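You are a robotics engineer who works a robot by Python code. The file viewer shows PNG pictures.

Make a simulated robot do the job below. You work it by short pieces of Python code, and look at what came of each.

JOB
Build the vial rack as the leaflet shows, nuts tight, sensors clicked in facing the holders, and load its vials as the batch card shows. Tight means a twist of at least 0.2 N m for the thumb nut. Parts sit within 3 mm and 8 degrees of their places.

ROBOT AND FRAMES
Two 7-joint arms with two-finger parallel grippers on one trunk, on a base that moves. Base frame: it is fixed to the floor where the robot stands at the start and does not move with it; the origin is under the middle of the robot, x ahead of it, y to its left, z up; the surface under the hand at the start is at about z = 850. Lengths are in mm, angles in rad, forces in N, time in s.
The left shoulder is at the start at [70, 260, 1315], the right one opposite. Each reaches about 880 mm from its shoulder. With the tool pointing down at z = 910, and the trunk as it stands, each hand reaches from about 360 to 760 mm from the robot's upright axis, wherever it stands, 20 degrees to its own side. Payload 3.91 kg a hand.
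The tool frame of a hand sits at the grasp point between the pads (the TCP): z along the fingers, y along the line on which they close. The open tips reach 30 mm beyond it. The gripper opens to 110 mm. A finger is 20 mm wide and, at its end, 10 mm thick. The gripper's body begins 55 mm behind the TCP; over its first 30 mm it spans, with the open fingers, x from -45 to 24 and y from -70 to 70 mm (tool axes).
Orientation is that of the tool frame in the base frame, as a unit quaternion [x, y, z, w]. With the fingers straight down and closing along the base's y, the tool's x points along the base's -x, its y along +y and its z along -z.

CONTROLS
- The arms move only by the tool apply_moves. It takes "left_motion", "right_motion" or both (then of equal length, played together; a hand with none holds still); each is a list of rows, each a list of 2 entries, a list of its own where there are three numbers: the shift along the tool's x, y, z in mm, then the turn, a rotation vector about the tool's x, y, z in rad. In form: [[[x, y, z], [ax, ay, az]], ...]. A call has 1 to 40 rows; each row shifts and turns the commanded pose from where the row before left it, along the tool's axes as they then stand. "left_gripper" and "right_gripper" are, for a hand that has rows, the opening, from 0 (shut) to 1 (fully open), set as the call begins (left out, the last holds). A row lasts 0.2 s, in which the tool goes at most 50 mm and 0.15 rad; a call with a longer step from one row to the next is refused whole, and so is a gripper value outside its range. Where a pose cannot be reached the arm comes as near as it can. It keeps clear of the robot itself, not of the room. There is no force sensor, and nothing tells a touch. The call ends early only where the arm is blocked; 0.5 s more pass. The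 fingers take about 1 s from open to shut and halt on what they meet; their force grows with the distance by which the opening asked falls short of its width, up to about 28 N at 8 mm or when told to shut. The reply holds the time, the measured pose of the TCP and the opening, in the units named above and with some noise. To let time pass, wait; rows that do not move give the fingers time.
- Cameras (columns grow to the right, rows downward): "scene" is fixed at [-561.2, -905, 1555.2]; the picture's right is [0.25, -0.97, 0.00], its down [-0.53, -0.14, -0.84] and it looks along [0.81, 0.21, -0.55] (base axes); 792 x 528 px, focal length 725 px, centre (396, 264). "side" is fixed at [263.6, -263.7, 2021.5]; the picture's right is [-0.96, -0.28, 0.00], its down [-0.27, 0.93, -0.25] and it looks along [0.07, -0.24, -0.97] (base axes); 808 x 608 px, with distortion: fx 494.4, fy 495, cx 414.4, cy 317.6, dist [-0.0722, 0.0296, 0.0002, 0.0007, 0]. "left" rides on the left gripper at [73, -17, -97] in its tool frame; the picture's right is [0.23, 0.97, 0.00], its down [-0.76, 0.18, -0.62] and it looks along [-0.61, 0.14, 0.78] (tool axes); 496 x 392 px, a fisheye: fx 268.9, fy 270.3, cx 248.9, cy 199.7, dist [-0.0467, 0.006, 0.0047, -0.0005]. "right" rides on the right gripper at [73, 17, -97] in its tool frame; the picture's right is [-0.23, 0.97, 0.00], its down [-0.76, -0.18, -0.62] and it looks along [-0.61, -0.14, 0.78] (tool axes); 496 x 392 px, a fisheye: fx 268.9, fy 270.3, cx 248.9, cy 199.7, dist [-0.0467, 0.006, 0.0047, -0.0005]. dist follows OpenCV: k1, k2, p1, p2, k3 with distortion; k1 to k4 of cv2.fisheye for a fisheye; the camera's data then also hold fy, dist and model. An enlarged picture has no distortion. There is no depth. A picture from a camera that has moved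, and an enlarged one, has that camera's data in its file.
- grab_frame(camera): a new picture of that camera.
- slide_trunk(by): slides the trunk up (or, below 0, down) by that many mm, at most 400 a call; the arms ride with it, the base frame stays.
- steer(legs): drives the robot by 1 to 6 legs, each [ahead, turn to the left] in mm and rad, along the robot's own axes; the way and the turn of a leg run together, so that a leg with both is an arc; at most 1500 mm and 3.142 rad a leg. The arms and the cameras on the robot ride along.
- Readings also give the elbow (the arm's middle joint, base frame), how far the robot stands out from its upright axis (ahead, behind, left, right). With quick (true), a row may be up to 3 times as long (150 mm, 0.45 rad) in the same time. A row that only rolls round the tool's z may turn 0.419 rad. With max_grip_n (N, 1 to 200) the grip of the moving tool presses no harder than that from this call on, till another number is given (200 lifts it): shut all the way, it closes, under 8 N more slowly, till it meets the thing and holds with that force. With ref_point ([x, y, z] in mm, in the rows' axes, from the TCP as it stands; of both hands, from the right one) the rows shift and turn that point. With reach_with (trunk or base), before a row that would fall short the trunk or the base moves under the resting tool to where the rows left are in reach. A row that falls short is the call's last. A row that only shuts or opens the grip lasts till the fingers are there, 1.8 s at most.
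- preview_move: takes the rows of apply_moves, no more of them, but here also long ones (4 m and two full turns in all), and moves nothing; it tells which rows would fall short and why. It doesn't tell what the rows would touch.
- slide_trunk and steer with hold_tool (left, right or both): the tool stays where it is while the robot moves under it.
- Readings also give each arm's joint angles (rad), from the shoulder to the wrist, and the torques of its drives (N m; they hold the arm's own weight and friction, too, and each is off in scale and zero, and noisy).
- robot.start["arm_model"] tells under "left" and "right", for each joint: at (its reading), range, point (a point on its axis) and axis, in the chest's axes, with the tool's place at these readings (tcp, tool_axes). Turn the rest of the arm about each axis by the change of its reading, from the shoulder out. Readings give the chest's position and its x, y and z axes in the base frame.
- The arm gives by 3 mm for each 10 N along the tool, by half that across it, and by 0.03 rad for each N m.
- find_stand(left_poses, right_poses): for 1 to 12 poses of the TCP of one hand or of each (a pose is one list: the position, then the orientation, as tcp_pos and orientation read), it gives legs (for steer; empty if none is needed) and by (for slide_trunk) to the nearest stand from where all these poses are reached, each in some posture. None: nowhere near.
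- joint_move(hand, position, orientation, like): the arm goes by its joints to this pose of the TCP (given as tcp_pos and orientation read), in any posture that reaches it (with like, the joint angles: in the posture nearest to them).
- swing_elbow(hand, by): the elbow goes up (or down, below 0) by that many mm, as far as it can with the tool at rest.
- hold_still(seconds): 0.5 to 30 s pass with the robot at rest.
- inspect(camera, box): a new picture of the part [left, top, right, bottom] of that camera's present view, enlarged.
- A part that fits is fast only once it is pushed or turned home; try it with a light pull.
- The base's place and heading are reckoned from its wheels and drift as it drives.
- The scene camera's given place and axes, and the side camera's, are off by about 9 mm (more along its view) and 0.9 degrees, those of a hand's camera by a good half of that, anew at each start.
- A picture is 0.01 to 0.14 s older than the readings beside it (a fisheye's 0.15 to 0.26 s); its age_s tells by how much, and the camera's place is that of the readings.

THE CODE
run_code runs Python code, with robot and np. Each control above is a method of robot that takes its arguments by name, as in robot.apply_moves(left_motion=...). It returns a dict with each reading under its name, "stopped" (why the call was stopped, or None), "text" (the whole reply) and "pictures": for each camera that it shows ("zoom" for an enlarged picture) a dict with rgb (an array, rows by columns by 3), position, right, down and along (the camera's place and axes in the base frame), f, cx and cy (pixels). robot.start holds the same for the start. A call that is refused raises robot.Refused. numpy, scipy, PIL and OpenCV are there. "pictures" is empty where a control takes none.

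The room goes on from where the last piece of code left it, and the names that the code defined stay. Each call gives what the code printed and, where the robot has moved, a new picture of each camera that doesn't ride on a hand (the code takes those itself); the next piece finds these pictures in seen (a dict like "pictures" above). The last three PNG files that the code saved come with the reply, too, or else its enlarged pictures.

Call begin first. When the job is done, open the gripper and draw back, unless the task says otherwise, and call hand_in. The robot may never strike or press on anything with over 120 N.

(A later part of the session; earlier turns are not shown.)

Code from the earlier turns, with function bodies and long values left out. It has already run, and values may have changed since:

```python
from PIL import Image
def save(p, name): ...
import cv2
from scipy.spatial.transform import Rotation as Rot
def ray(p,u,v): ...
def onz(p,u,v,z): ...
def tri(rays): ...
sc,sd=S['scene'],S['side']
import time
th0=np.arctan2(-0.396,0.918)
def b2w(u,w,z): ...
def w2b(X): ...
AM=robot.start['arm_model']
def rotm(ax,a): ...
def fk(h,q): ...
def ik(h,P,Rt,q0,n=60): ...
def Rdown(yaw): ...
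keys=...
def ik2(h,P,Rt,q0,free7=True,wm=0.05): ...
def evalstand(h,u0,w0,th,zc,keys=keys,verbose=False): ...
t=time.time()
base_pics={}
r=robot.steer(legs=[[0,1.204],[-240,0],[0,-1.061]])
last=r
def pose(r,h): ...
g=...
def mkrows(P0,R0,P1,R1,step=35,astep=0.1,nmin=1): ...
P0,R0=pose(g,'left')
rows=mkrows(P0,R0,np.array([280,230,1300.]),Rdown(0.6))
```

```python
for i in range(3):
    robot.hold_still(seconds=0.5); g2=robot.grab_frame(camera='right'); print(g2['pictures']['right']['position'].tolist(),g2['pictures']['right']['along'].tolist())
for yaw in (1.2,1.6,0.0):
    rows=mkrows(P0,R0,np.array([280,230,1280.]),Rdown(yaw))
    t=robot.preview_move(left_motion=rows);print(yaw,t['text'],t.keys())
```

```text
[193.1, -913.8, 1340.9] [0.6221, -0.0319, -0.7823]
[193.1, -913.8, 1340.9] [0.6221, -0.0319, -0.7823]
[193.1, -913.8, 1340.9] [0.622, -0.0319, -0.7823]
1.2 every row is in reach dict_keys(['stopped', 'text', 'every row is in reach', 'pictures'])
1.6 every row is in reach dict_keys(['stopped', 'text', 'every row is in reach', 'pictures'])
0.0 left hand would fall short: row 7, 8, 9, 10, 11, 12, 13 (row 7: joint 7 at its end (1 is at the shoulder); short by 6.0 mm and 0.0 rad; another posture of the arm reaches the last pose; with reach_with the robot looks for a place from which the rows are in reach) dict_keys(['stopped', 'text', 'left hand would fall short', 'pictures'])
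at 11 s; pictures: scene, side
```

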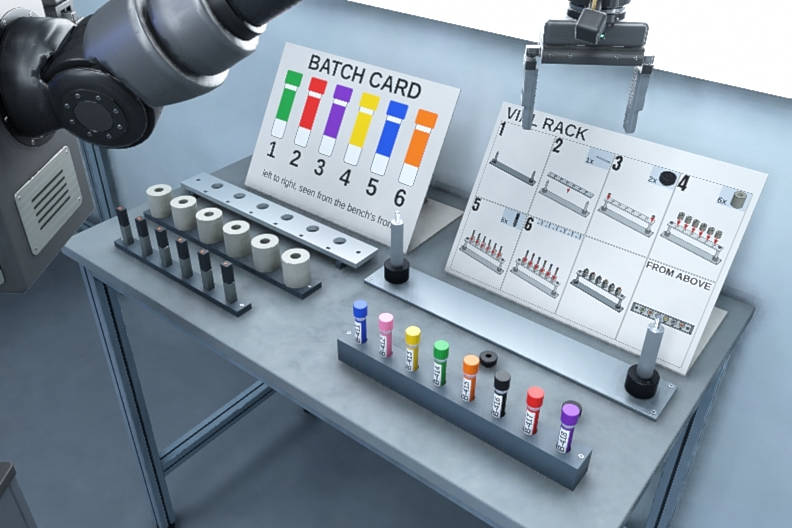

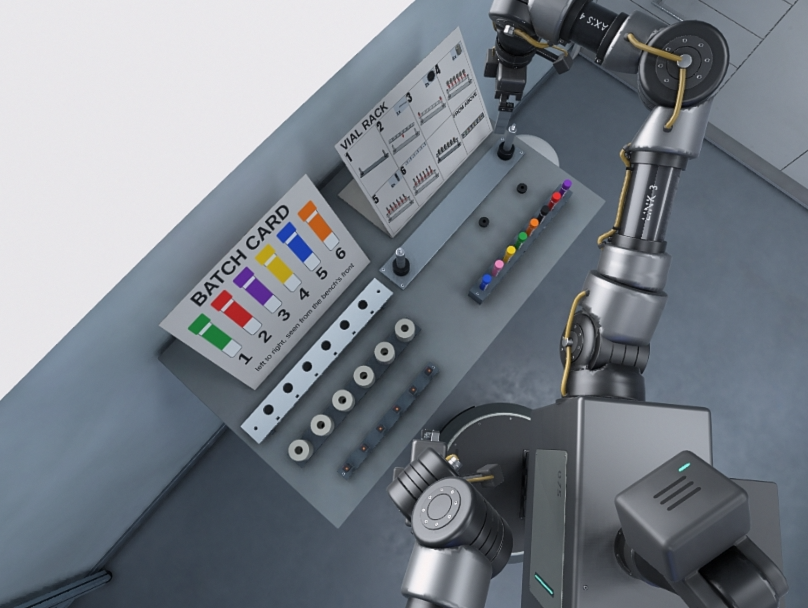

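```python
r=robot.apply_moves(left_motion=mkrows(P0,R0,np.array([280,230,1280.]),Rdown(1.6)))
print(r['text'])
Rb=Rot.from_euler('z',th0).as_matrix()   # bench -> world
cmd={}
def sync(r,h='right'):
    cmd[h]=pose(r,h)
sync(r,'right');sync(r,'left')
log=[]
def run_rows(rows,h='right',grip=None,**kw):
    global last
    res=None
    for i in range(0,len(rows),40):
        ch=rows[i:i+40];a={h+'_motion':ch}
        if grip is not None: a[h+'_gripper']=grip
        res=robot.apply_moves(**a,**kw);last=res
        P,R=cmd[h]
        for d,rv in ch:
            P=P+R@np.array(d);R=R@Rot.from_rotvec(rv).as_matrix()
        cmd[h]=(P,R)
        Pm,Rm=pose(res,h)
        log.append((h,P,R,Pm,Rm,res[h+'_joint angles'],res[h+'_joint torques'],res['chest position']))
        if res['stopped'] or 'short' in res['text']:
            print('STOP',res['text']); sync(res,h); raise RuntimeError('stopped')
    return res
def st(h='right',r=None):
    r=r or last;Pm,Rm=pose(r,h);P,R=cmd[h]
    print(h,'meas',Rb.T@Pm,'err',Rb.T@(Pm-P),'rot mrad',1000*Rb.T@Rot.from_matrix(Rm@R.T).as_rotvec(),'w',r[h+'_gripper_width'],'q',r[h+'_joint angles'],'zc',r['chest position'][2])
def Rd(yaw=0,tilt=0,side=0):
    return Rb@Rdown(yaw)@Rot.from_rotvec([0,tilt,0]).as_matrix()@Rot.from_rotvec([side,0,0]).as_matrix()
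def go(p,R=None,h='right',grip=None,step=35,astep=0.1,nmin=1,check=True,show=True,**kw):
    P0,R0=cmd[h]
    rows=mkrows(P0,R0,Rb@np.array(p,float),R0 if R is None else R,step,astep,nmin)
    if check and len(rows)<=40:
        t=robot.preview_move(**{h+'_motion':rows})['text']
        if 'every row' not in t: print(t); raise RuntimeError('preview')
    r=run_rows(rows,h,grip,**kw)
    if show: st(h)
    return r
go([600,-760,1150],Rd(0))
p=robot.grab_frame(camera='right')['pictures']['right'];save(p,'a.png')
```

```text
time: 14.8
left_tcp_pos: [277.4, 232.3, 1281.2]
left_orientation: [0.717, -0.697, -0.002, -0.001]
left_gripper_width: 110.1
left_joint angles: [2.625, 0.78, -2.363, 1.948, -1.377, 0.649, -2.353]
left_joint torques: [16.25, -8.39, 4.37, -3.57, 0.05, -0.1, 0.37]
left_elbow: [42.0, 318.1, 1553.6]
right_tcp_pos: [268.2, -916.4, 1243.5]
right_orientation: [-0.089, 0.996, 0.0, 0.0]
right_gripper_width: 110.1
right_joint angles: [0.264, 2.164, -0.571, 1.438, -1.401, 0.599, 1.241]
right_joint torques: [3.27, 20.96, 7.62, -4.05, 0.06, 0.24, 0.15]
right_elbow: [55.7, -792.8, 1510.7]
left joints allow a turn about the tool's z of: [0.698, -5.236]
trunk travel left (down, up): [-825.0, 115.0]
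robot x, y, heading: [-91.9, -225.1, 0.177]
stands out: [515.0, 284.0, 593.0, 814.0]
chest position: [-90.9, -225.5, 1314.7]
chest axes: [[0.9843, 0.1767, -0.0004], [-0.1767, 0.9843, 0.0004], [0.0005, -0.0004, 1.0]]
right meas [ 598.77 -761.95 1150.7 ] err [-1.23 -1.95  0.7 ] rot mrad [-1.96 -0.4  -1.66] w 110.1 q [0.401, 2.063, -0.841, 1.51, -1.206, 0.469, 1.887] zc 1315.0
at 16 s; pictures: scene, side, a.png
```

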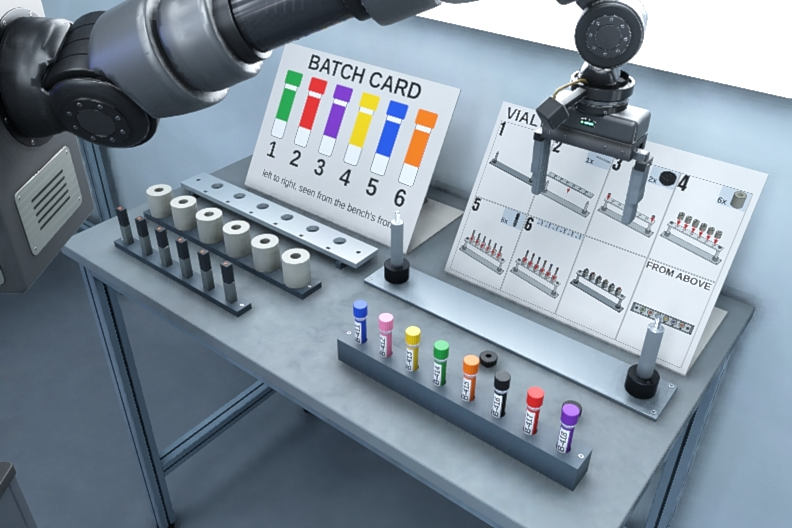

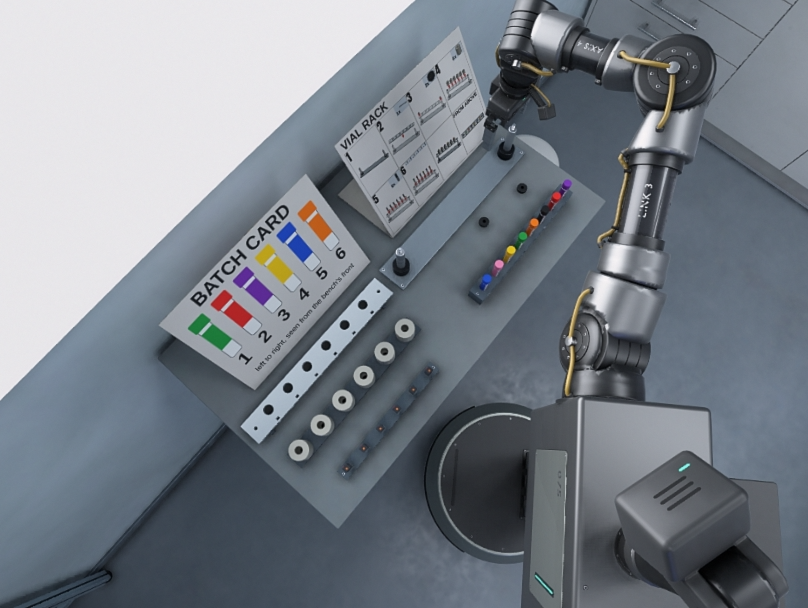

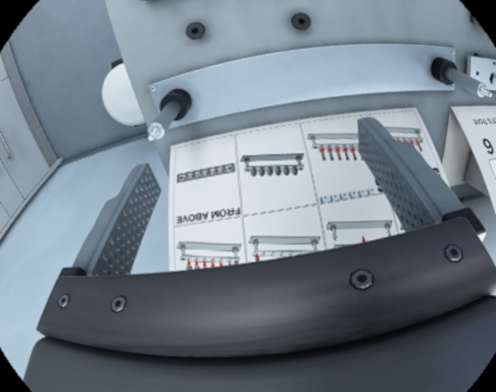

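```python
t=time.time()
z1=robot.inspect(camera='right',box=[125,75,215,146])['pictures']['zoom']
z2=robot.inspect(camera='right',box=[160,0,245,66])['pictures']['zoom']
print(time.time()-t)
for z in (p,z1,z2): print({k:(v.tolist() if hasattr(v,'tolist') else v) for k,v in z.items() if k!='rgb'},z['rgb'].shape)
Image.fromarray(np.hstack([z1['rgb'],z2['rgb']])).save('a.png')
t=time.time()
z3=robot.inspect(camera='scene',box=[590,305,722,405])['pictures']['zoom'];save(z3,'b.png')
z4=robot.inspect(camera='scene',box=[425,325,557,413])['pictures']['zoom'];save(z4,'c.png')
print(time.time()-t)
```

```text
3.7828338146209717
{'position': [189.0, -891.7, 1246.2], 'right': [0.5945, 0.8041, -0.0035], 'down': [0.6303, -0.4634, 0.6229], 'along': [0.4992, -0.3725, -0.7823], 'f': 268.9, 'cx': 248.9, 'cy': 199.7, 'fy': 270.3, 'dist': [-0.0467, 0.006, 0.0047, -0.0005], 'model': 'fisheye', 'age_s': 0.197} (392, 496, 3)
{'position': [189.0, -891.7, 1246.2], 'right': [0.5945, 0.8041, -0.0035], 'down': [0.6303, -0.4634, 0.6229], 'along': [0.4992, -0.3725, -0.7823], 'f': 1167.3, 'cx': 646.1, 'cy': 690.0, 'age_s': 0.197} (496, 496, 3)
{'position': [189.0, -891.7, 1246.2], 'right': [0.5945, 0.8041, -0.0035], 'down': [0.6303, -0.4634, 0.6229], 'along': [0.4992, -0.3725, -0.7823], 'f': 1085.4, 'cx': 500.1, 'cy': 1089.1, 'age_s': 0.197} (496, 496, 3)
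3.8451194763183594
at 16 s; pictures: a.png, b.png, c.png
```

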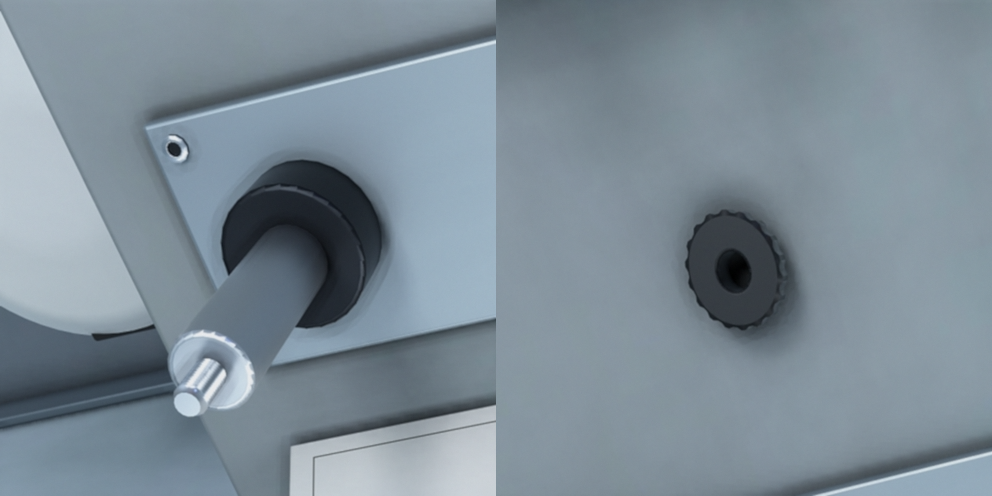

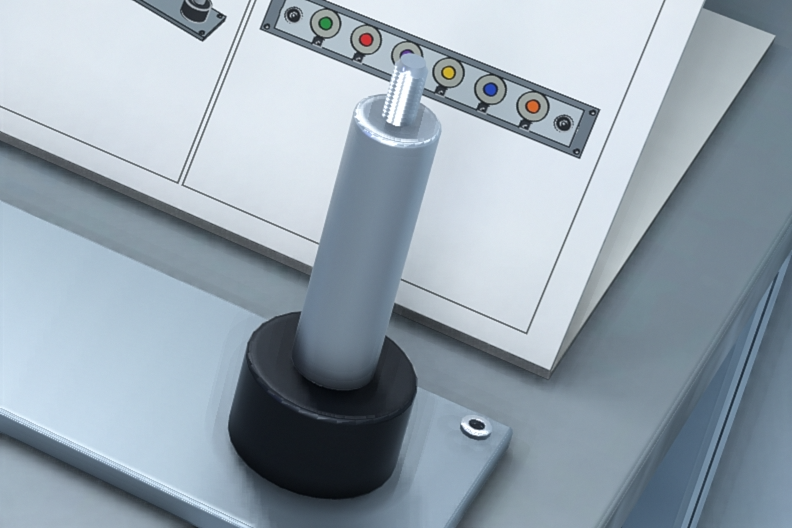

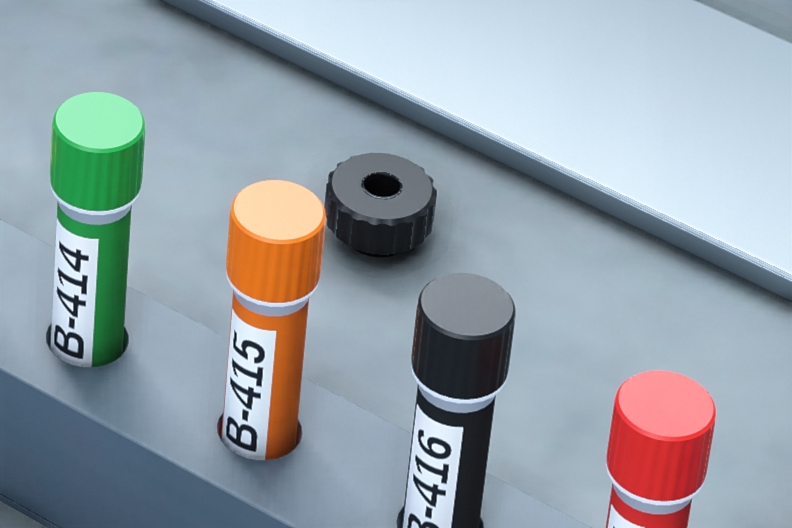

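```python
def chest(r=None):
    r=r or last
    return np.array(r['chest position'],float),np.array(r['chest axes'],float).T
def family(p,R,zc=None,h='right'):
    c,A=chest()
    if zc: c=c.copy();c[2]=zc
    P=A.T@(Rb@np.array(p,float)-c);Rt=A.T@R
    m=AM[h];lo,hi=np.array(m['range']).T.copy();lo[6]=-9;hi[6]=9
    q,e,mg=ik2(h,P,Rt,np.array(last[h+'_joint angles']))
    out=[]
    for sgn in (1,-1):
        qq=q.copy();prev=None
        for k in range(40):
            pp,RR,ax,pt=fk(h,qq);J=np.vstack([np.cross(ax,pp-pt).T/300,ax.T])
            n=np.linalg.svd(J)[2][-1]
            if prev is None: n=n*sgn
            elif n@prev<0: n=-n
            prev=n;qq=qq+0.15*n
            for _ in range(3):
                pp,RR,ax,pt=fk(h,qq);J=np.vstack([np.cross(ax,pp-pt).T/300,ax.T])
                qq=qq+np.linalg.pinv(J)@np.r_[(P-pp)/300,Rot.from_matrix(Rt@RR.T).as_rotvec()]
            if (qq<lo).any() or (qq>hi).any(): break
            out.append(np.r_[qq,fk(h,qq)[3][3][2]])
    out=np.array(out);return out[np.argsort(out[:,7])]
for n,p_ in [('s1',(422,-7,935)),('s6',(422,-278,935)),('h1',(526,34,920)),('h6',(526,-322,920)),('r1',(615,-500,1050)),('r6',(615,-806,1050))]:
    for zc in (1315,1420):
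        f=family(p_,Rd(0),zc);print(n,zc);print(f[[0,len(f)//2,-1]])
```

```text
s1 1315
[[  1.37   0.08  -1.68   1.54  -1.44  -0.19  -2.67 -77.79]
 [  1.69  -0.04  -2.22   1.64  -0.91   0.08  -2.47  26.17]
 [  1.85  -0.2   -2.55   1.68  -0.52   0.18  -2.29  78.16]]
s1 1420
[[   1.06    0.06   -1.49    1.24   -1.44   -0.5    -3.   -184.72]
 [   1.35   -0.01   -2.07    1.36   -1.05   -0.12   -2.73  -98.62]
 [   1.55   -0.18   -2.51    1.44   -0.64    0.08   -2.46  -34.14]]
s6 1315
[[  1.31   0.72  -1.76   2.39  -1.46  -0.4   -2.46 -83.68]
 [  1.63   0.6   -2.27   2.39  -1.04  -0.43  -2.48   0.43]
 [  1.78   0.46  -2.55   2.38  -0.75  -0.44  -2.5   46.5 ]]
s6 1420
[[   0.92    0.74   -1.58    2.09   -1.4    -0.64   -2.83 -182.32]
 [   1.26    0.66   -2.11    2.11   -1.02   -0.57   -2.77 -111.6 ]
 [   1.47    0.49   -2.52    2.12   -0.69   -0.53   -2.7   -57.79]]
h1 1315
[[  1.33   0.01  -1.56   0.92  -1.43  -0.2   -3.23 -90.5 ]
 [  1.55  -0.04  -2.13   1.1   -1.06   0.22  -2.93 -24.94]
 [  1.7   -0.15  -2.55   1.21  -0.63   0.43  -2.61  23.58]]
h1 1420
[[   0.59   -0.22   -0.31    0.99    0.03   -1.61    0.93 -289.74]
 [   0.83   -0.12   -0.44    0.64   -1.12   -1.3     2.07 -231.24]
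 [   1.4    -0.19   -2.52    0.87   -0.71    0.39    3.48  -86.44]]
h6 1315
[[  1.13   0.98  -1.45   2.09  -1.46  -0.34  -3.06 -97.82]
 [  1.57   0.92  -2.13   2.11  -1.08  -0.27  -3.01 -16.44]
 [  1.8    0.77  -2.55   2.12  -0.77  -0.24  -2.97  40.02]]
h6 1420
[[   0.62    0.86   -1.      1.79   -1.46   -0.6     2.87 -207.57]
 [   1.18    0.89   -1.91    1.85   -0.99   -0.4     3.03 -109.62]
 [   1.52    0.69   -2.56    1.88   -0.57   -0.3     3.2   -40.43]]
r1 1315
[[ -1.     1.72   0.91   1.95  -1.46   0.04   2.66  27.45]
 [ -0.49   1.99   0.04   1.99  -0.99   0.15   2.73 122.35]
 [ -0.67   2.51  -0.5    2.02  -0.11   0.24   2.92 216.8 ]]
r1 1420
[[  0.66   1.36  -0.84   1.8   -1.44  -0.2    2.52 -67.93]
 [  1.3    1.4   -1.64   1.83  -1.25  -0.13   2.56 -27.04]
 [  2.01   1.31  -2.56   1.86  -1.    -0.05   2.63  24.52]]
r6 1315
[[  1.1    1.76  -1.3    1.14  -1.44   0.16   1.55  27.48]
 [ -0.86   2.19  -1.27   1.35   0.73   0.56   2.81 120.91]
 [ -0.37   2.1   -1.1    1.41  -0.05   0.65   2.36 151.8 ]]
r6 1420
[[  2.44   1.8   -2.48   0.95  -1.43  -0.11   1.38 -66.92]
 [  0.47   1.69  -1.25   1.18  -0.87   0.38   1.8   20.15]
 [ -0.74   1.93  -0.84   1.29   0.05   0.55   2.42  68.26]]
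at 16 s; pictures: none, as the robot has not moved
```

```python
views=[]
def tiles_std(): return [[20,0,260,240],[236,0,476,240]]
def snap(boxes=None,h='right',wait=0.5,name=''):
    global last
    r=robot.hold_still(seconds=wait);last=r
    p=robot.grab_frame(camera=h)['pictures'][h]
    pics=[p]+[robot.inspect(camera=h,box=[int(x) for x in b])['pictures']['zoom'] for b in (tiles_std() if boxes is None else boxes)]
    v=dict(h=h,cmd=cmd[h],meas=pose(r,h),pics=pics,q=r[h+'_joint angles'],chest=chest(r),name=name,w=r[h+'_gripper_width'])
    views.append(v);return v
def sheet(ims,name,cols=3,scale=1):
    ims=[np.asarray(i) for i in ims];H=max(i.shape[0] for i in ims);Wd=max(i.shape[1] for i in ims)
    rows=(len(ims)+cols-1)//cols;a=np.zeros((rows*H,cols*Wd,3),np.uint8)
    for k,i in enumerate(ims): a[k//cols*H:k//cols*H+i.shape[0],k%cols*Wd:k%cols*Wd+i.shape[1]]=i
    if scale!=1: a=cv2.resize(a,None,fx=scale,fy=scale,interpolation=cv2.INTER_AREA)
    Image.fromarray(a).save(name)
t=time.time()
for p_,R_ in [((560,-780,1090),Rd(0)),((470,-720,1080),Rd(0)),((500,-760,1080),Rd(0.9)),((540,-780,1080),Rd(1.7)),((580,-760,1080),Rd(2.6)),((600,-680,1080),Rd(3.3))]:
    go(p_,R_);snap()
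print(time.time()-t)
sheet([v['pics'][0]['rgb'] for v in views],'a.png')
```

```text
right meas [ 558.56 -781.58 1088.2 ] err [-1.44 -1.58 -1.8 ] rot mrad [-1.96 -0.4  -1.66] w 110.1 q [0.602, 2.058, -1.169, 1.616, -1.047, 0.372, 1.908] zc 1315.0
right meas [ 468.91 -720.17 1079.1 ] err [-1.09 -0.17 -0.9 ] rot mrad [-1.55 -2.36 -3.62] w 110.1 q [0.761, 2.224, -1.328, 2.082, -0.967, 0.188, 2.136] zc 1315.0
right meas [ 500.24 -761.   1077.9 ] err [ 0.24 -1.   -2.1 ] rot mrad [0.37 2.8  2.06] w 110.1 q [0.63, 2.185, -1.321, 1.878, -0.88, 0.3, 1.126] zc 1315.0
right meas [ 539.2  -780.13 1080.2 ] err [-0.8  -0.13  0.2 ] rot mrad [0.99 1.74 1.46] w 110.1 q [0.438, 2.129, -1.237, 1.71, -0.794, 0.407, 0.305] zc 1315.0
right meas [ 579.43 -759.51 1080.1 ] err [-0.57  0.49  0.1 ] rot mrad [-1.59  6.12  6.35] w 110.1 q [0.185, 2.108, -1.065, 1.656, -0.696, 0.466, -0.499] zc 1315.0
right meas [ 597.42 -681.29 1079.1 ] err [-2.58 -1.29 -0.9 ] rot mrad [-2.48  1.36  2.12] w 110.1 q [-0.005, 2.143, -0.833, 1.81, -0.656, 0.386, -0.972] zc 1315.0
47.46647572517395
at 31 s; pictures: scene, side, a.png
```

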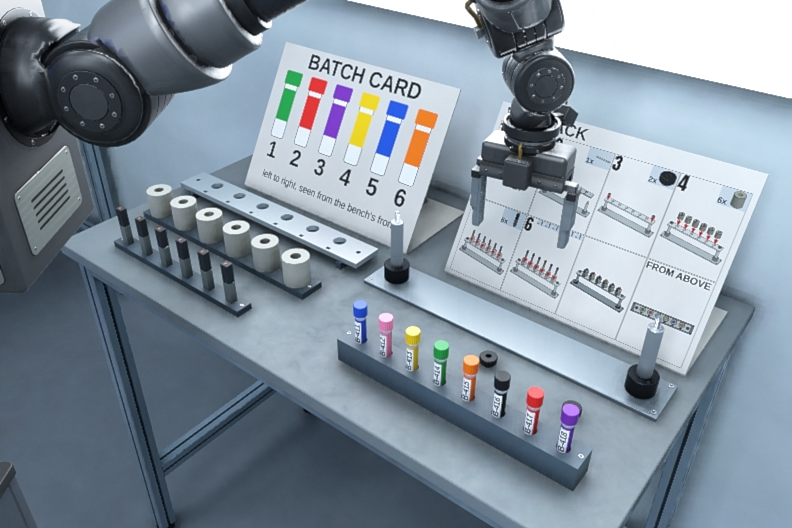

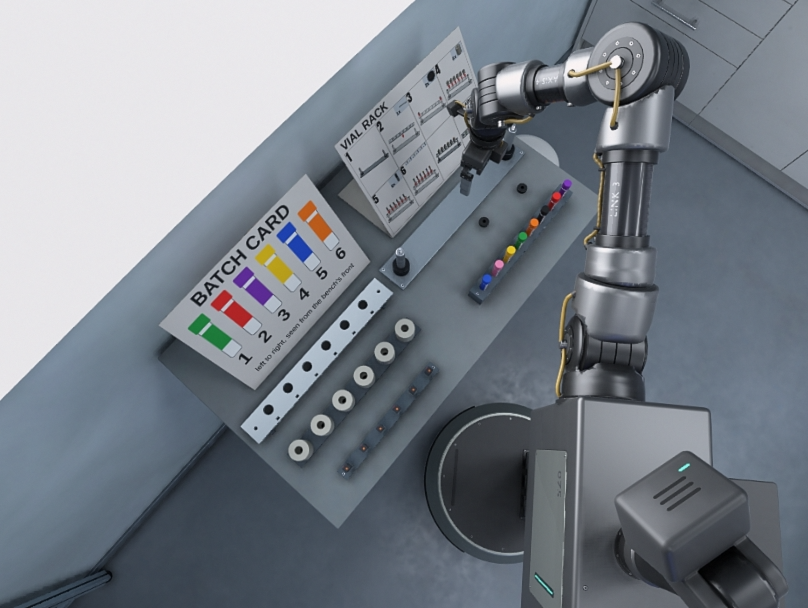

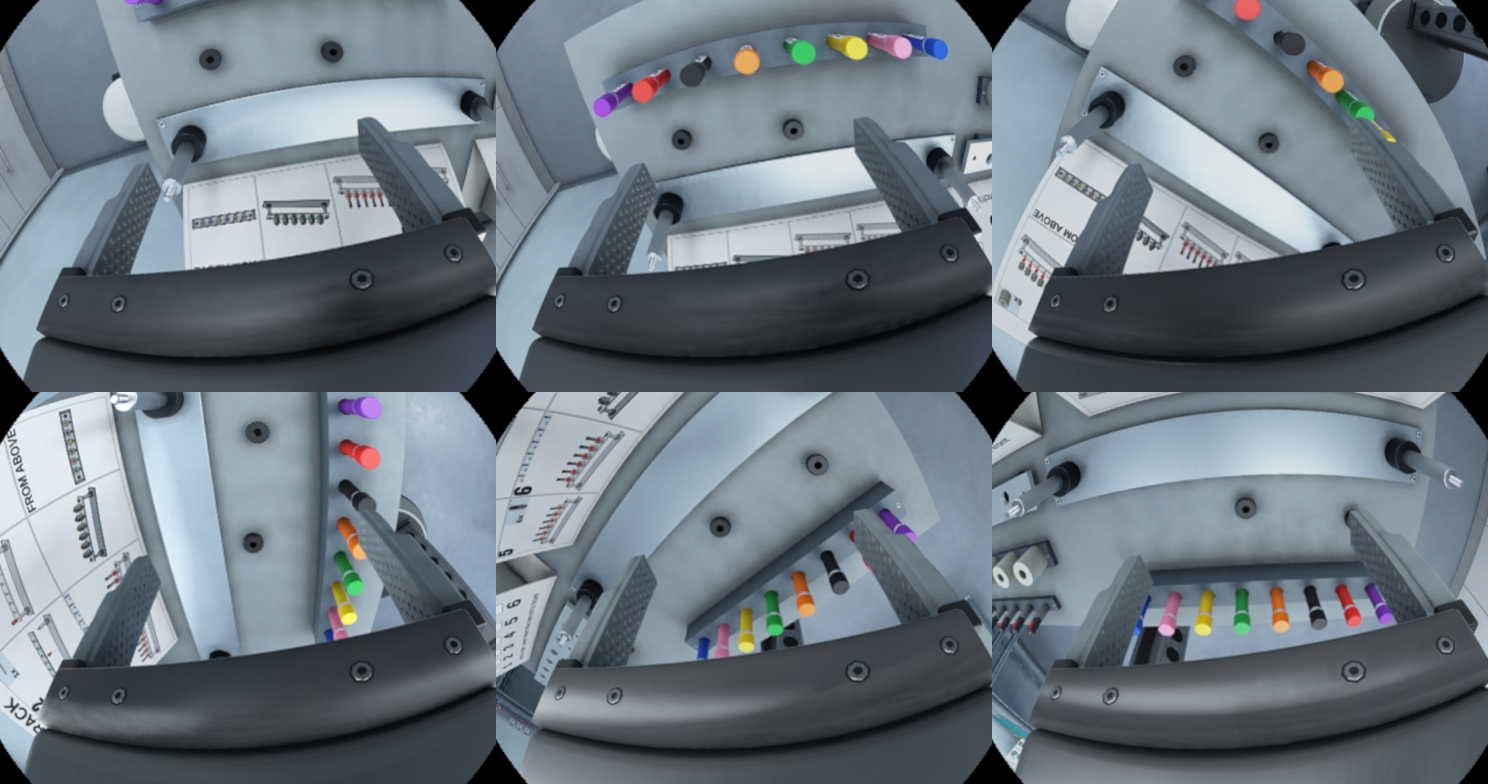

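```python
n0=len(views)
for p_,R_ in [((600,-480,1085),Rd(1.57)),((560,-400,1085),Rd(0.6)),((560,-300,1050),Rd(1.57)),((600,-200,1040),Rd(2.4)),((580,-130,1040),Rd(3.2)),((560,-60,1040),Rd(4.2)),((560,-180,1060),Rd(4.9)),((540,-100,1040),Rd(1.7)),((500,-120,1050),Rd(0.9))]:
    if len(views)-n0==7: go((560,-140,1060),Rd(3.3))
    go(p_,R_,astep=0.14);snap()
sheet([v['pics'][0]['rgb'] for v in views[n0:]],'a.png')
```

```text
right meas [ 598.99 -481.2  1085.1 ] err [-1.01 -1.2   0.1 ] rot mrad [-3.34  2.2   2.17] w 110.1 q [-0.389, 2.086, -0.009, 2.091, -0.96, 0.206, 1.271] zc 1314.6
right meas [ 559.12 -400.39 1085.7 ] err [-0.88 -0.39  0.7 ] rot mrad [-6.4   3.33 -0.37] w 110.1 q [-0.597, 2.217, 0.246, 2.26, -0.908, 0.141, 2.569] zc 1314.6
right meas [ 557.73 -300.46 1051.2 ] err [-2.27 -0.46  1.2 ] rot mrad [-2.77 -0.57  2.17] w 110.1 q [-0.916, 2.447, 0.483, 2.171, -0.803, 0.093, 1.819] zc 1315.2
right meas [ 596.81 -201.71 1042.2 ] err [-3.19 -1.71  2.2 ] rot mrad [-3.28  4.61  5.57] w 110.1 q [-1.157, 2.567, 0.815, 1.852, -0.984, 0.199, 0.953] zc 1315.9
right hand would fall short: row 1, 2, 3, 4, 5, 6 (row 1: joint 1, 2 at its end (1 is at the shoulder); short by 12.0 mm and 0.122 rad; another posture of the arm reaches the last pose; with reach_with the robot looks for a place from which the rows are in reach)
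Traceback (most recent call last):
  File "code17", line 4, in <module>
    go(p_,R_,astep=0.14);snap()
    ~~^^^^^^^^^^^^^^^^^^
  File "code13", line 35, in go
    if 'every row' not in t: print(t); raise RuntimeError('preview')
                                       ^^^^^^^^^^^^^^^^^^^^^^^^^^^^^
RuntimeError: preview
at 42 s; pictures: scene, side, 101_zoom.png, 106_zoom.png, 107_zoom.png
```

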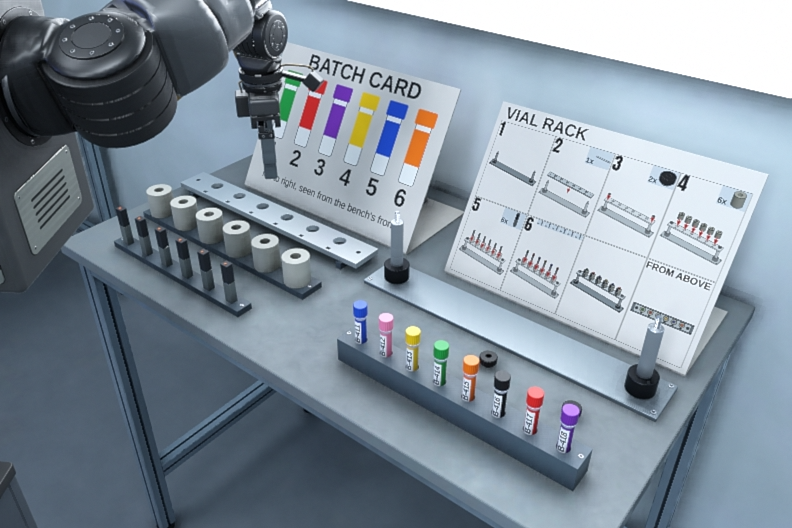

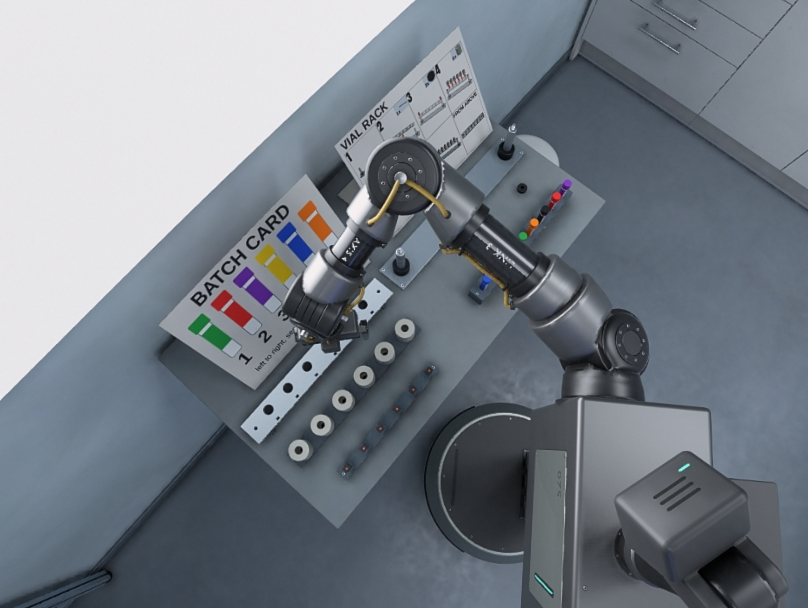

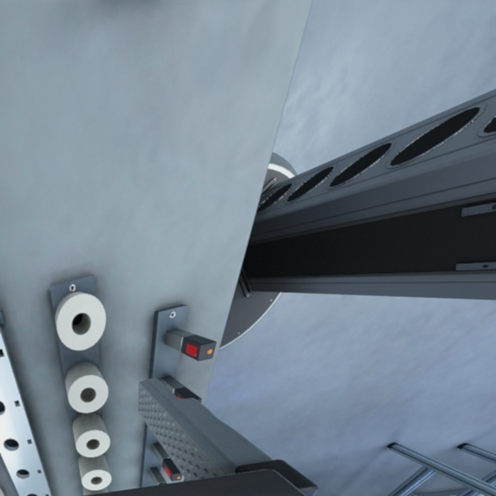

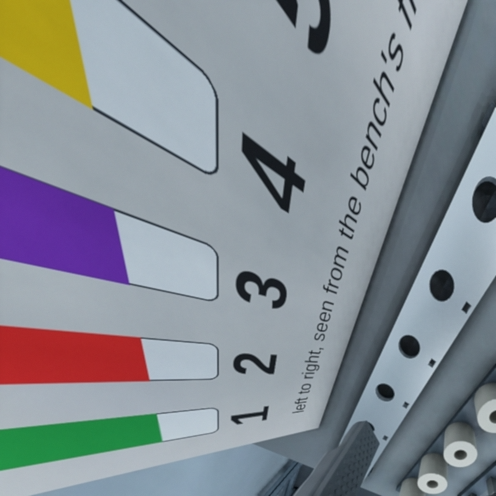

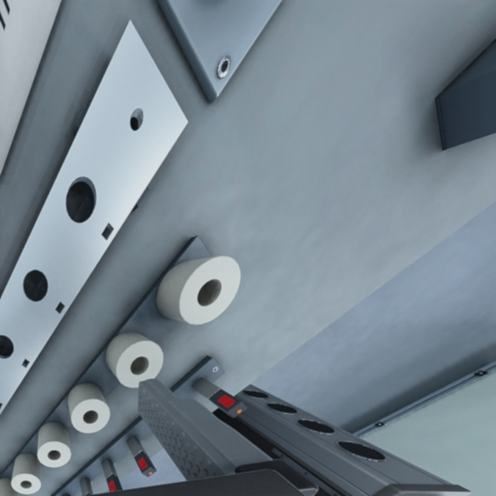

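```python
go((560,-400,1085),Rd(1.57))
go((570,-620,1085),Rd(1.57))
def trunk(by):
    global last
    c0=last['chest position'][2]
    r=robot.slide_trunk(by=by);last=r
    for h in cmd: cmd[h]=(cmd[h][0]+np.array([0,0,by]),cmd[h][1])
    if r['stopped']: print(r['text'])
    st()
trunk(85)
go((570,-620,1085),Rd(1.57))
print(last['right_elbow'])
f=family((570,-620,1085),Rd(1.57));print(f[::2])
```

```text
right meas [ 558.37 -400.16 1083.7 ] err [-1.63 -0.16 -1.3 ] rot mrad [ 0.   0.  -0.6] w 110.1 q [-0.752, 2.032, 0.595, 2.26, -1.199, 0.122, 1.59] zc 1315.9
right meas [ 570.22 -620.27 1085.8 ] err [ 0.22 -0.27  0.8 ] rot mrad [ 0.57 -2.77 -0.6 ] w 110.1 q [0.314, 2.007, -0.731, 2.014, -1.052, 0.216, 0.86] zc 1316.8
right meas [ 571.63 -619.99 1171.8 ] err [1.63 0.01 1.8 ] rot mrad [ 0.   0.  -0.6] w 110.1 q [0.304, 2.012, -0.724, 2.012, -1.047, 0.222, 0.862] zc 1399.3
right meas [ 571.05 -619.15 1084.9 ] err [ 1.05  0.85 -0.1 ] rot mrad [ 0.   0.  -0.6] w 110.1 q [0.26, 1.85, -0.833, 1.953, -0.955, 0.054, 0.834] zc 1399.4
[87.7, -833.3, 1484.1]
[[  1.77   1.76  -1.9    1.9   -1.45  -0.08   0.73 -17.8 ]
 [  1.53   1.75  -1.72   1.91  -1.39  -0.06   0.74  -3.17]
 [  1.3    1.75  -1.55   1.92  -1.33  -0.04   0.75  10.45]
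 [  1.07   1.75  -1.37   1.92  -1.26  -0.02   0.76  24.07]
 [  0.83   1.77  -1.2    1.93  -1.19   0.     0.78  38.7 ]
 [  0.6    1.79  -1.04   1.94  -1.11   0.02   0.79  55.51]
 [  0.36   1.83  -0.89   1.95  -1.01   0.05   0.82  75.79]
 [  0.13   1.89  -0.78   1.96  -0.87   0.07   0.85 100.26]
 [ -1.04   2.54  -1.01   1.97   0.62   0.11   1.23 137.08]
 [ -0.96   2.5   -0.97   1.98   0.51   0.13   1.2  150.06]
 [ -0.89   2.46  -0.92   1.98   0.39   0.14   1.17 160.64]
 [ -0.82   2.41  -0.88   1.98   0.28   0.14   1.14 168.68]
 [ -0.74   2.37  -0.85   1.98   0.17   0.15   1.11 174.08]
 [ -0.67   2.32  -0.81   1.99   0.06   0.15   1.08 176.8 ]]
at 49 s; pictures: scene, side
```

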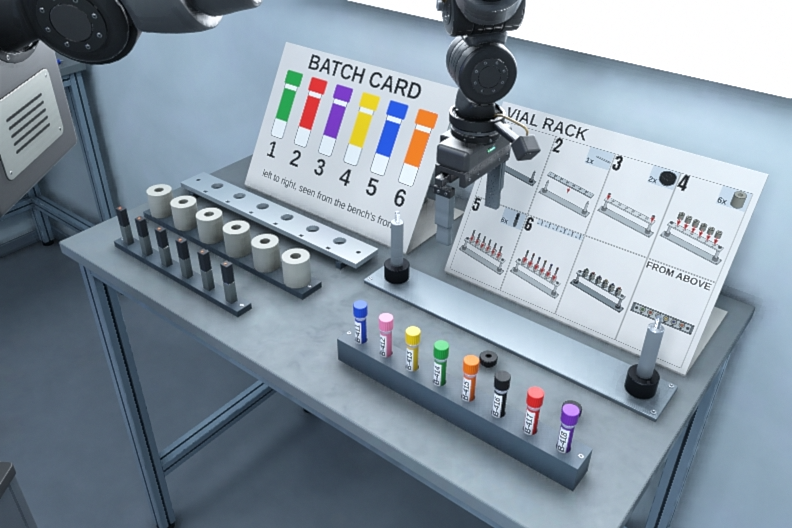

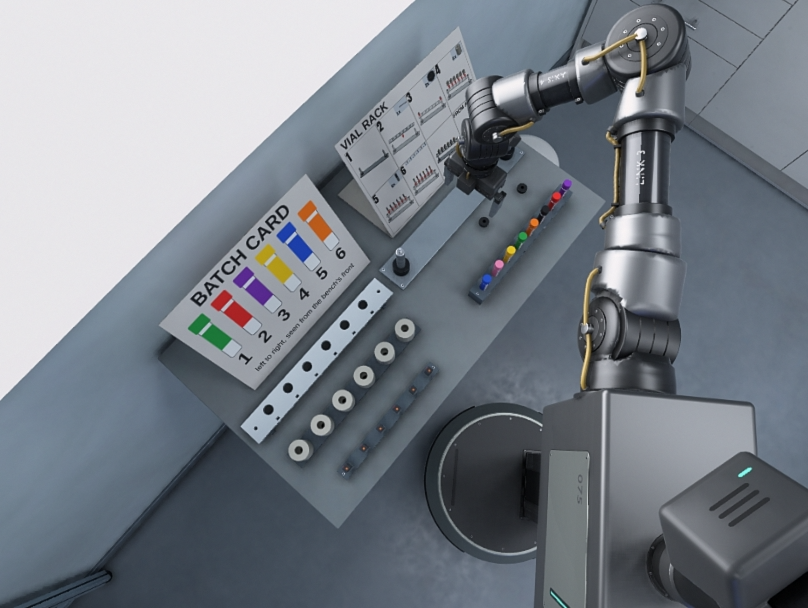

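```python
def elbow(by,h='right'):
    global last
    r=robot.swing_elbow(hand=h,by=by);last=r;st(h);print('elbow',r[h+'_elbow'],r['stopped']);return r
elbow(-80)
for p_ in [(570,-520,1085),(560,-400,1085),(560,-250,1060)]:
    go(p_,Rd(1.57));print(last['right_elbow'])
```

```text
right meas [ 570.64 -618.46 1085.9 ] err [0.64 1.54 0.9 ] rot mrad [ 0.   0.  -0.6] w 110.1 q [1.22, 1.745, -1.478, 1.925, -1.312, -0.031, 0.763] zc 1398.1
elbow [60.1, -846.1, 1411.3] None
right meas [ 568.45 -519.97 1087.4 ] err [-1.55  0.03  2.4 ] rot mrad [-2.77 -0.57 -0.6 ] w 110.1 q [1.239, 1.553, -1.398, 2.086, -1.436, -0.084, 1.112] zc 1394.2
[124.7, -835.6, 1386.2]
right meas [ 560.98 -399.91 1087.8 ] err [0.98 0.09 2.8 ] rot mrad [ 0.   0.  -0.6] w 110.1 q [1.581, 1.241, -1.751, 2.173, -1.428, -0.093, 1.511] zc 1394.2
[234.0, -784.5, 1388.8]
right meas [ 558.81 -251.97 1061.2 ] err [-1.19 -1.97  1.2 ] rot mrad [ 0.   0.  -0.6] w 110.1 q [1.648, 0.787, -1.957, 1.997, -1.246, -0.084, 1.772] zc 1392.8
[350.2, -661.5, 1406.4]
at 57 s; pictures: scene, side
```

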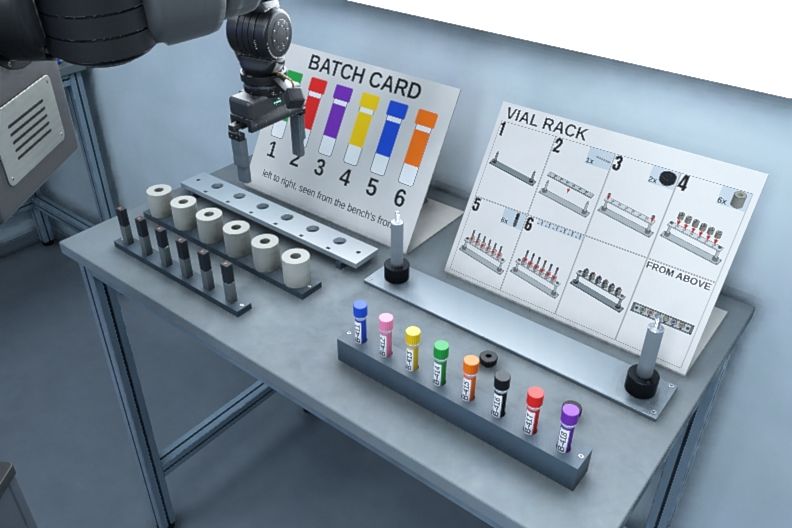

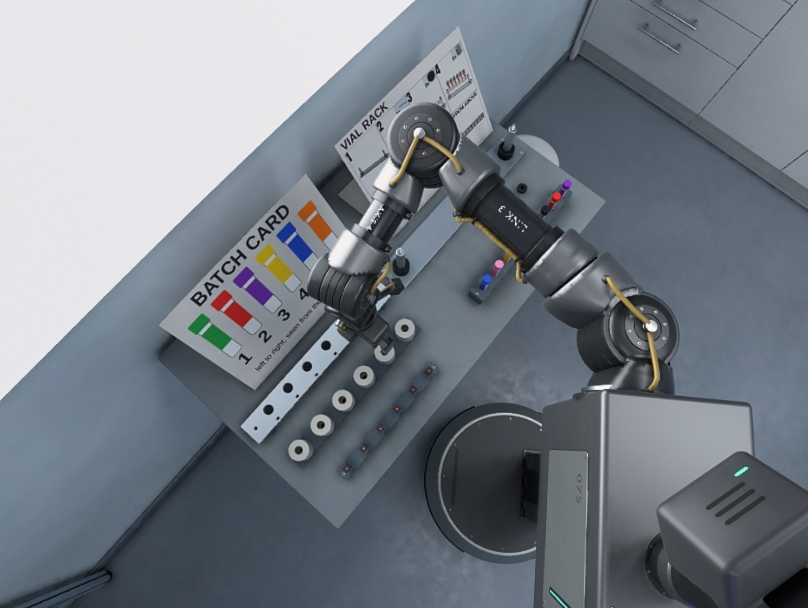

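```python
n1=len(views)
for p_,R_ in [((560,-200,1020),Rd(1.57)),((590,-130,1020),Rd(2.5)),((600,-130,1020),Rd(3.2)),((560,-60,1020),Rd(4.2)),((560,-160,1020),Rd(4.9)),((540,-80,1020),Rd(1.7)),((540,-100,1030),Rd(0.6))]:
    if len(views)-n1==5: go((560,-140,1030),Rd(3.3),astep=0.14)
    go(p_,R_,astep=0.14);snap()
sheet([v['pics'][0]['rgb'] for v in views[n0:]],'a.png',cols=4,scale=0.8)
```

```text
right meas [ 558.36 -200.43 1019.9 ] err [-1.64 -0.43 -0.1 ] rot mrad [ 0.   0.  -0.6] w 110.1 q [1.553, 0.634, -1.97, 1.826, -1.178, -0.115, 1.759] zc 1399.4
right meas [ 589.17 -128.22 1021.7 ] err [-0.83  1.78  1.7 ] rot mrad [-3.74  2.45  6.09] w 110.1 q [1.588, 0.433, -2.058, 1.536, -1.093, 0.033, 0.759] zc 1404.0
right meas [ 599.79 -129.09 1023.1 ] err [-0.21  0.91  3.1 ] rot mrad [-1.48 -2.41  5.07] w 110.1 q [1.639, 0.41, -2.162, 1.52, -1.011, 0.087, 0.066] zc 1403.6
right meas [ 558.33  -60.5  1022.1 ] err [-1.67 -0.5   2.1 ] rot mrad [-5.65  0.3   4.36] w 110.1 q [1.653, 0.215, -2.194, 1.456, -0.979, 0.145, -0.791] zc 1399.9
right meas [ 559.44 -159.78 1022.2 ] err [-0.56  0.22  2.2 ] rot mrad [0.94 1.77 4.27] w 110.1 q [1.672, 0.478, -2.187, 1.752, -0.993, -0.005, -1.506] zc 1398.9
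right meas [ 560.08 -139.79 1030.4 ] err [0.08 0.21 0.4 ] rot mrad [ 2.48 -1.36  0.14] w 110.1 q [1.553, 0.489, -1.946, 1.684, -1.189, -0.059, 0.04] zc 1403.5
right meas [ 539.75  -79.29 1021.8 ] err [-0.25  0.71  1.8 ] rot mrad [0.   0.   4.26] w 110.1 q [1.491, 0.332, -1.864, 1.536, -1.251, -0.065, 1.656] zc 1402.9
right meas [ 540.1  -100.05 1032.6 ] err [ 0.1  -0.05  2.6 ] rot mrad [-2.72  0.79  1.62] w 110.1 q [1.529, 0.393, -1.861, 1.635, -1.269, -0.059, 2.794] zc 1395.8
at 77 s; pictures: scene, side, a.png
```

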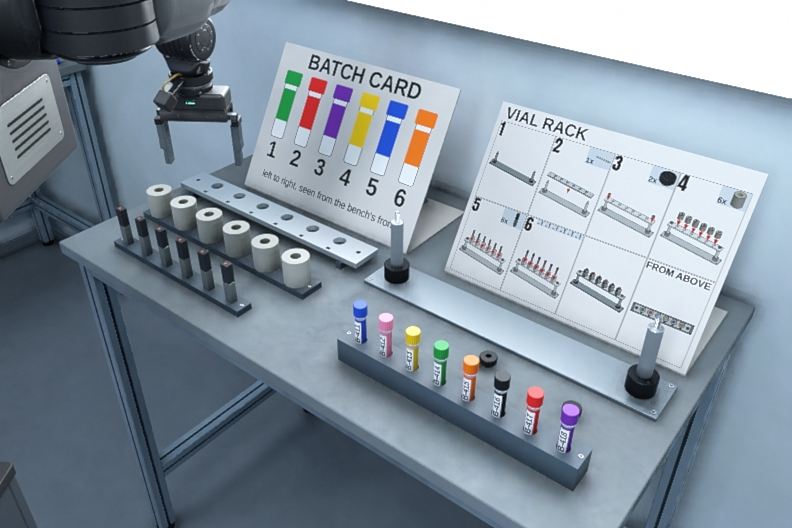

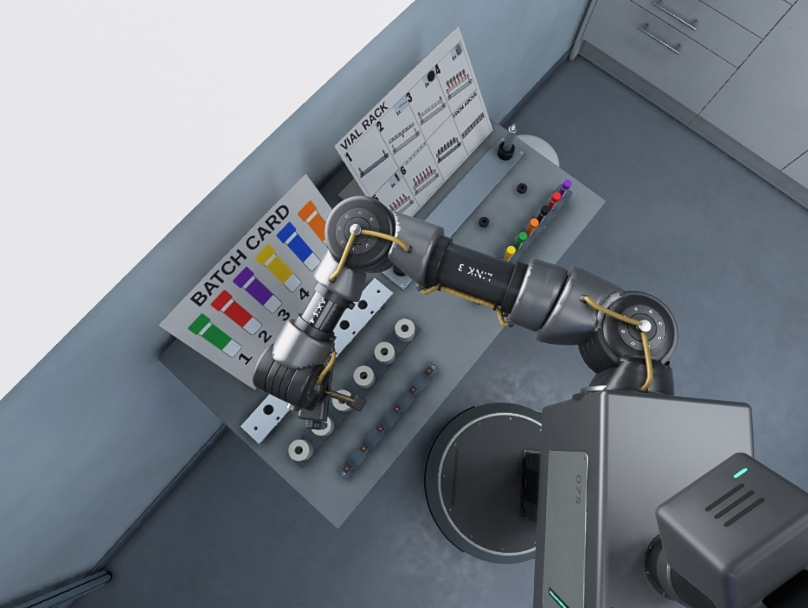

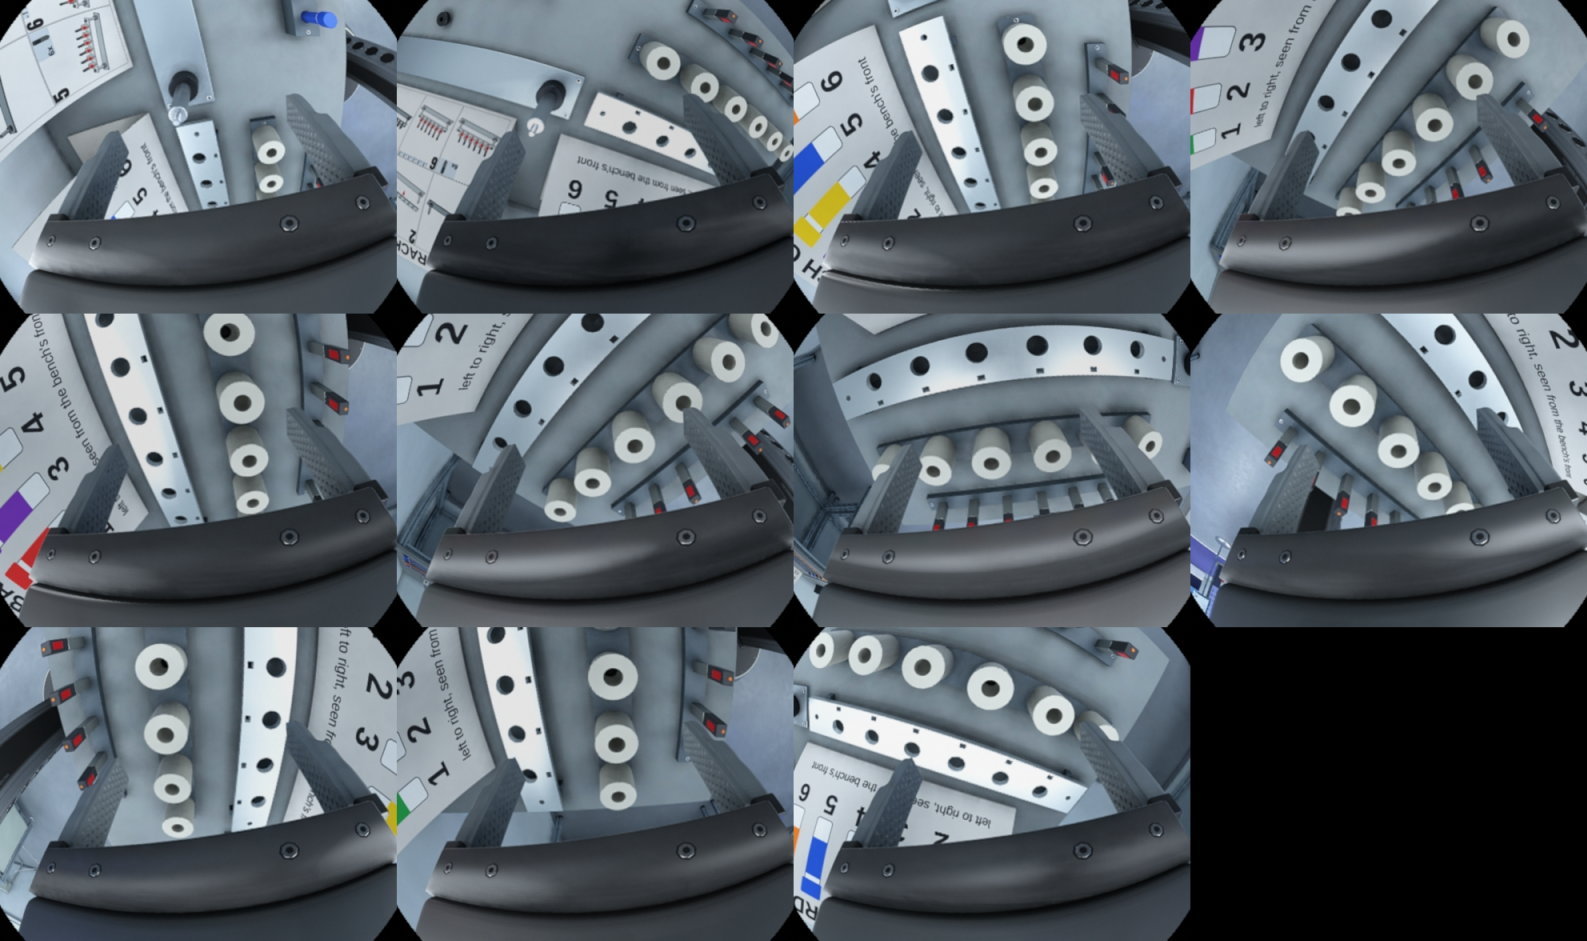

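```python
from scipy.ndimage import map_coordinates, gaussian_filter
def campose(p):
    Rc=np.array([p['right'],p['down'],p['along']],float).T
    u_,s_,vt=np.linalg.svd(Rc);return Rb.T@np.array(p['position'],float),Rb.T@(u_@vt)
def bp(PR): return Rb.T@PR[0],Rb.T@PR[1]
Ms=[];ts=[]
for v in views:
    C,Rc=campose(v['pics'][0]);P,R=bp(v['meas']);Ms.append(R.T@Rc);ts.append(R.T@(C-P))
Mn=Rot.from_matrix(Ms).mean().as_matrix();tn=np.array([73,17,-97.])
print(Mn,np.mean(ts,0),np.std(ts,0))
def proj(p,Xc):
    Xc=np.atleast_2d(Xc);x=Xc[:,0]/Xc[:,2];y=Xc[:,1]/Xc[:,2]
    if p.get('model')=='fisheye':
        r=np.hypot(Xc[:,0],Xc[:,1])+1e-12;t=np.arctan2(r,Xc[:,2]);k=p['dist'];td=t*(1+k[0]*t**2+k[1]*t**4+k[2]*t**6+k[3]*t**8)
        x=td*Xc[:,0]/r;y=td*Xc[:,1]/r
    elif p.get('dist') is not None:
        k1,k2,p1,p2,k3=p['dist'];r2=x*x+y*y;s=1+k1*r2+k2*r2**2+k3*r2**3
        x,y=x*s+2*p1*x*y+p2*(r2+2*x*x),y*s+p1*(r2+2*y*y)+2*p2*x*y
    uv=np.c_[p['f']*x+p['cx'],p.get('fy',p['f'])*y+p['cy']]
    uv[Xc[:,2]<1]=-1e4
    return uv
def unproj(p,uv):
    uv=np.atleast_2d(np.array(uv,float));K=np.array([[p['f'],0,p['cx']],[0,p.get('fy',p['f']),p['cy']],[0,0,1.]])
    if p.get('model')=='fisheye': xy=cv2.fisheye.undistortPoints(uv[:,None],K,np.array(p['dist'],float))[:,0]
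    elif p.get('dist') is not None: xy=cv2.undistortPoints(uv[:,None],K,np.array(p['dist'],float))[:,0]
    else: xy=(uv-K[:2,2])/[K[0,0],K[1,1]]
    d=np.c_[xy,np.ones(len(xy))];return d/np.linalg.norm(d,axis=1)[:,None]
F={}
for i in range(6):
    a=i/5;c=np.array([528,34,927.])*(1-a)+a*np.array([524,-322,925.])
    F['hb%d'%(i+1)]=np.r_[c,8.5];F['ho%d'%(i+1)]=np.r_[c,24]
for i,px in enumerate([(268.3,409.5),(287.7,387.5),(307.3,366),(326,345.5),(345,325),(363.5,305)]):
    F['p%d'%(i+1)]=np.r_[w2b(onz(sd,*px,887)),11]
F['pL']=np.r_[w2b(onz(sd,255.5,428,887)),4.5];F['pR']=np.r_[w2b(onz(sd,378.5,291,887)),4.5]
for i in range(8):
    a=i/7;F['v%d'%(i+1)]=np.r_[np.array([448,-521,960.])*(1-a)+a*np.array([446,-840,958.]),9.5]
F['n1']=np.r_[555,-669,872,4.5];F['n2']=np.r_[w2b(onz(sd,522,188,872)),4.5]
F['tL']=np.r_[638,-441,975,10];F['tR']=np.r_[632,-865,975,10]
ang=np.linspace(0,2*np.pi,48,endpoint=False)
def circ(f,a=ang): return f[:3]+f[3]*np.c_[np.cos(a),np.sin(a),0*a]
def overlay(p,CR,curves,sc=1,col=(255,0,0)):
    im=np.ascontiguousarray(p['rgb']).copy()
    if sc!=1: im=cv2.resize(im,None,fx=sc,fy=sc,interpolation=cv2.INTER_CUBIC)
    for X in curves:
        uv=(proj(p,(X-CR[0])@CR[1])+0.5+PO)*sc-0.5
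        for a in uv:
            if 0<=a[0]<im.shape[1]-1 and 0<=a[1]<im.shape[0]-1: im[int(round(a[1])),int(round(a[0]))]=col
    return im
PO=-0.5  # pixel-centre convention offset
for v in views: v['CR']=campose(v['pics'][0])
sheet([overlay(views[i]['pics'][0],views[i]['CR'],[circ(f) for f in F.values()],1.5) for i in (1,5,6,10,12,14)],'a.png',cols=2)
for k,f in F.items(): print(k,f)
```

```text
[[-0.23 -0.76 -0.61]
 [ 0.97 -0.18 -0.14]
 [ 0.   -0.62  0.78]] [ 72.85  16.84 -96.66] [0.87 0.89 0.54]
hb1 [528.   34.  927.    8.5]
ho1 [528.  34. 927.  24.]
hb2 [527.2 -37.2 926.6   8.5]
ho2 [527.2 -37.2 926.6  24. ]
hb3 [ 526.4 -108.4  926.2    8.5]
ho3 [ 526.4 -108.4  926.2   24. ]
hb4 [ 525.6 -179.6  925.8    8.5]
ho4 [ 525.6 -179.6  925.8   24. ]
hb5 [ 524.8 -250.8  925.4    8.5]
ho5 [ 524.8 -250.8  925.4   24. ]
hb6 [ 524.  -322.   925.     8.5]
ho6 [ 524. -322.  925.   24.]
p1 [652.08  15.31 887.    11.  ]
p2 [651.71 -50.07 887.    11.  ]
p3 [ 650.23 -115.93  887.     11.  ]
p4 [ 648.84 -179.76  887.     11.  ]
p5 [ 646.92 -245.15  887.     11.  ]
p6 [ 645.14 -310.08  887.     11.  ]
pL [646.24  64.39 887.     4.5 ]
pR [ 640.09 -359.41  887.      4.5 ]
v1 [ 448.  -521.   960.     9.5]
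v2 [ 447.71 -566.57  959.71    9.5 ]
v3 [ 447.43 -612.14  959.43    9.5 ]
v4 [ 447.14 -657.71  959.14    9.5 ]
v5 [ 446.86 -703.29  958.86    9.5 ]
v6 [ 446.57 -748.86  958.57    9.5 ]
v7 [ 446.29 -794.43  958.29    9.5 ]
v8 [ 446.  -840.   958.     9.5]
n1 [ 555.  -669.   872.     4.5]
n2 [ 538.24 -811.52  872.      4.5 ]
tL [ 638 -441  975   10]
tR [ 632 -865  975   10]
at 77 s; pictures: a.png
```

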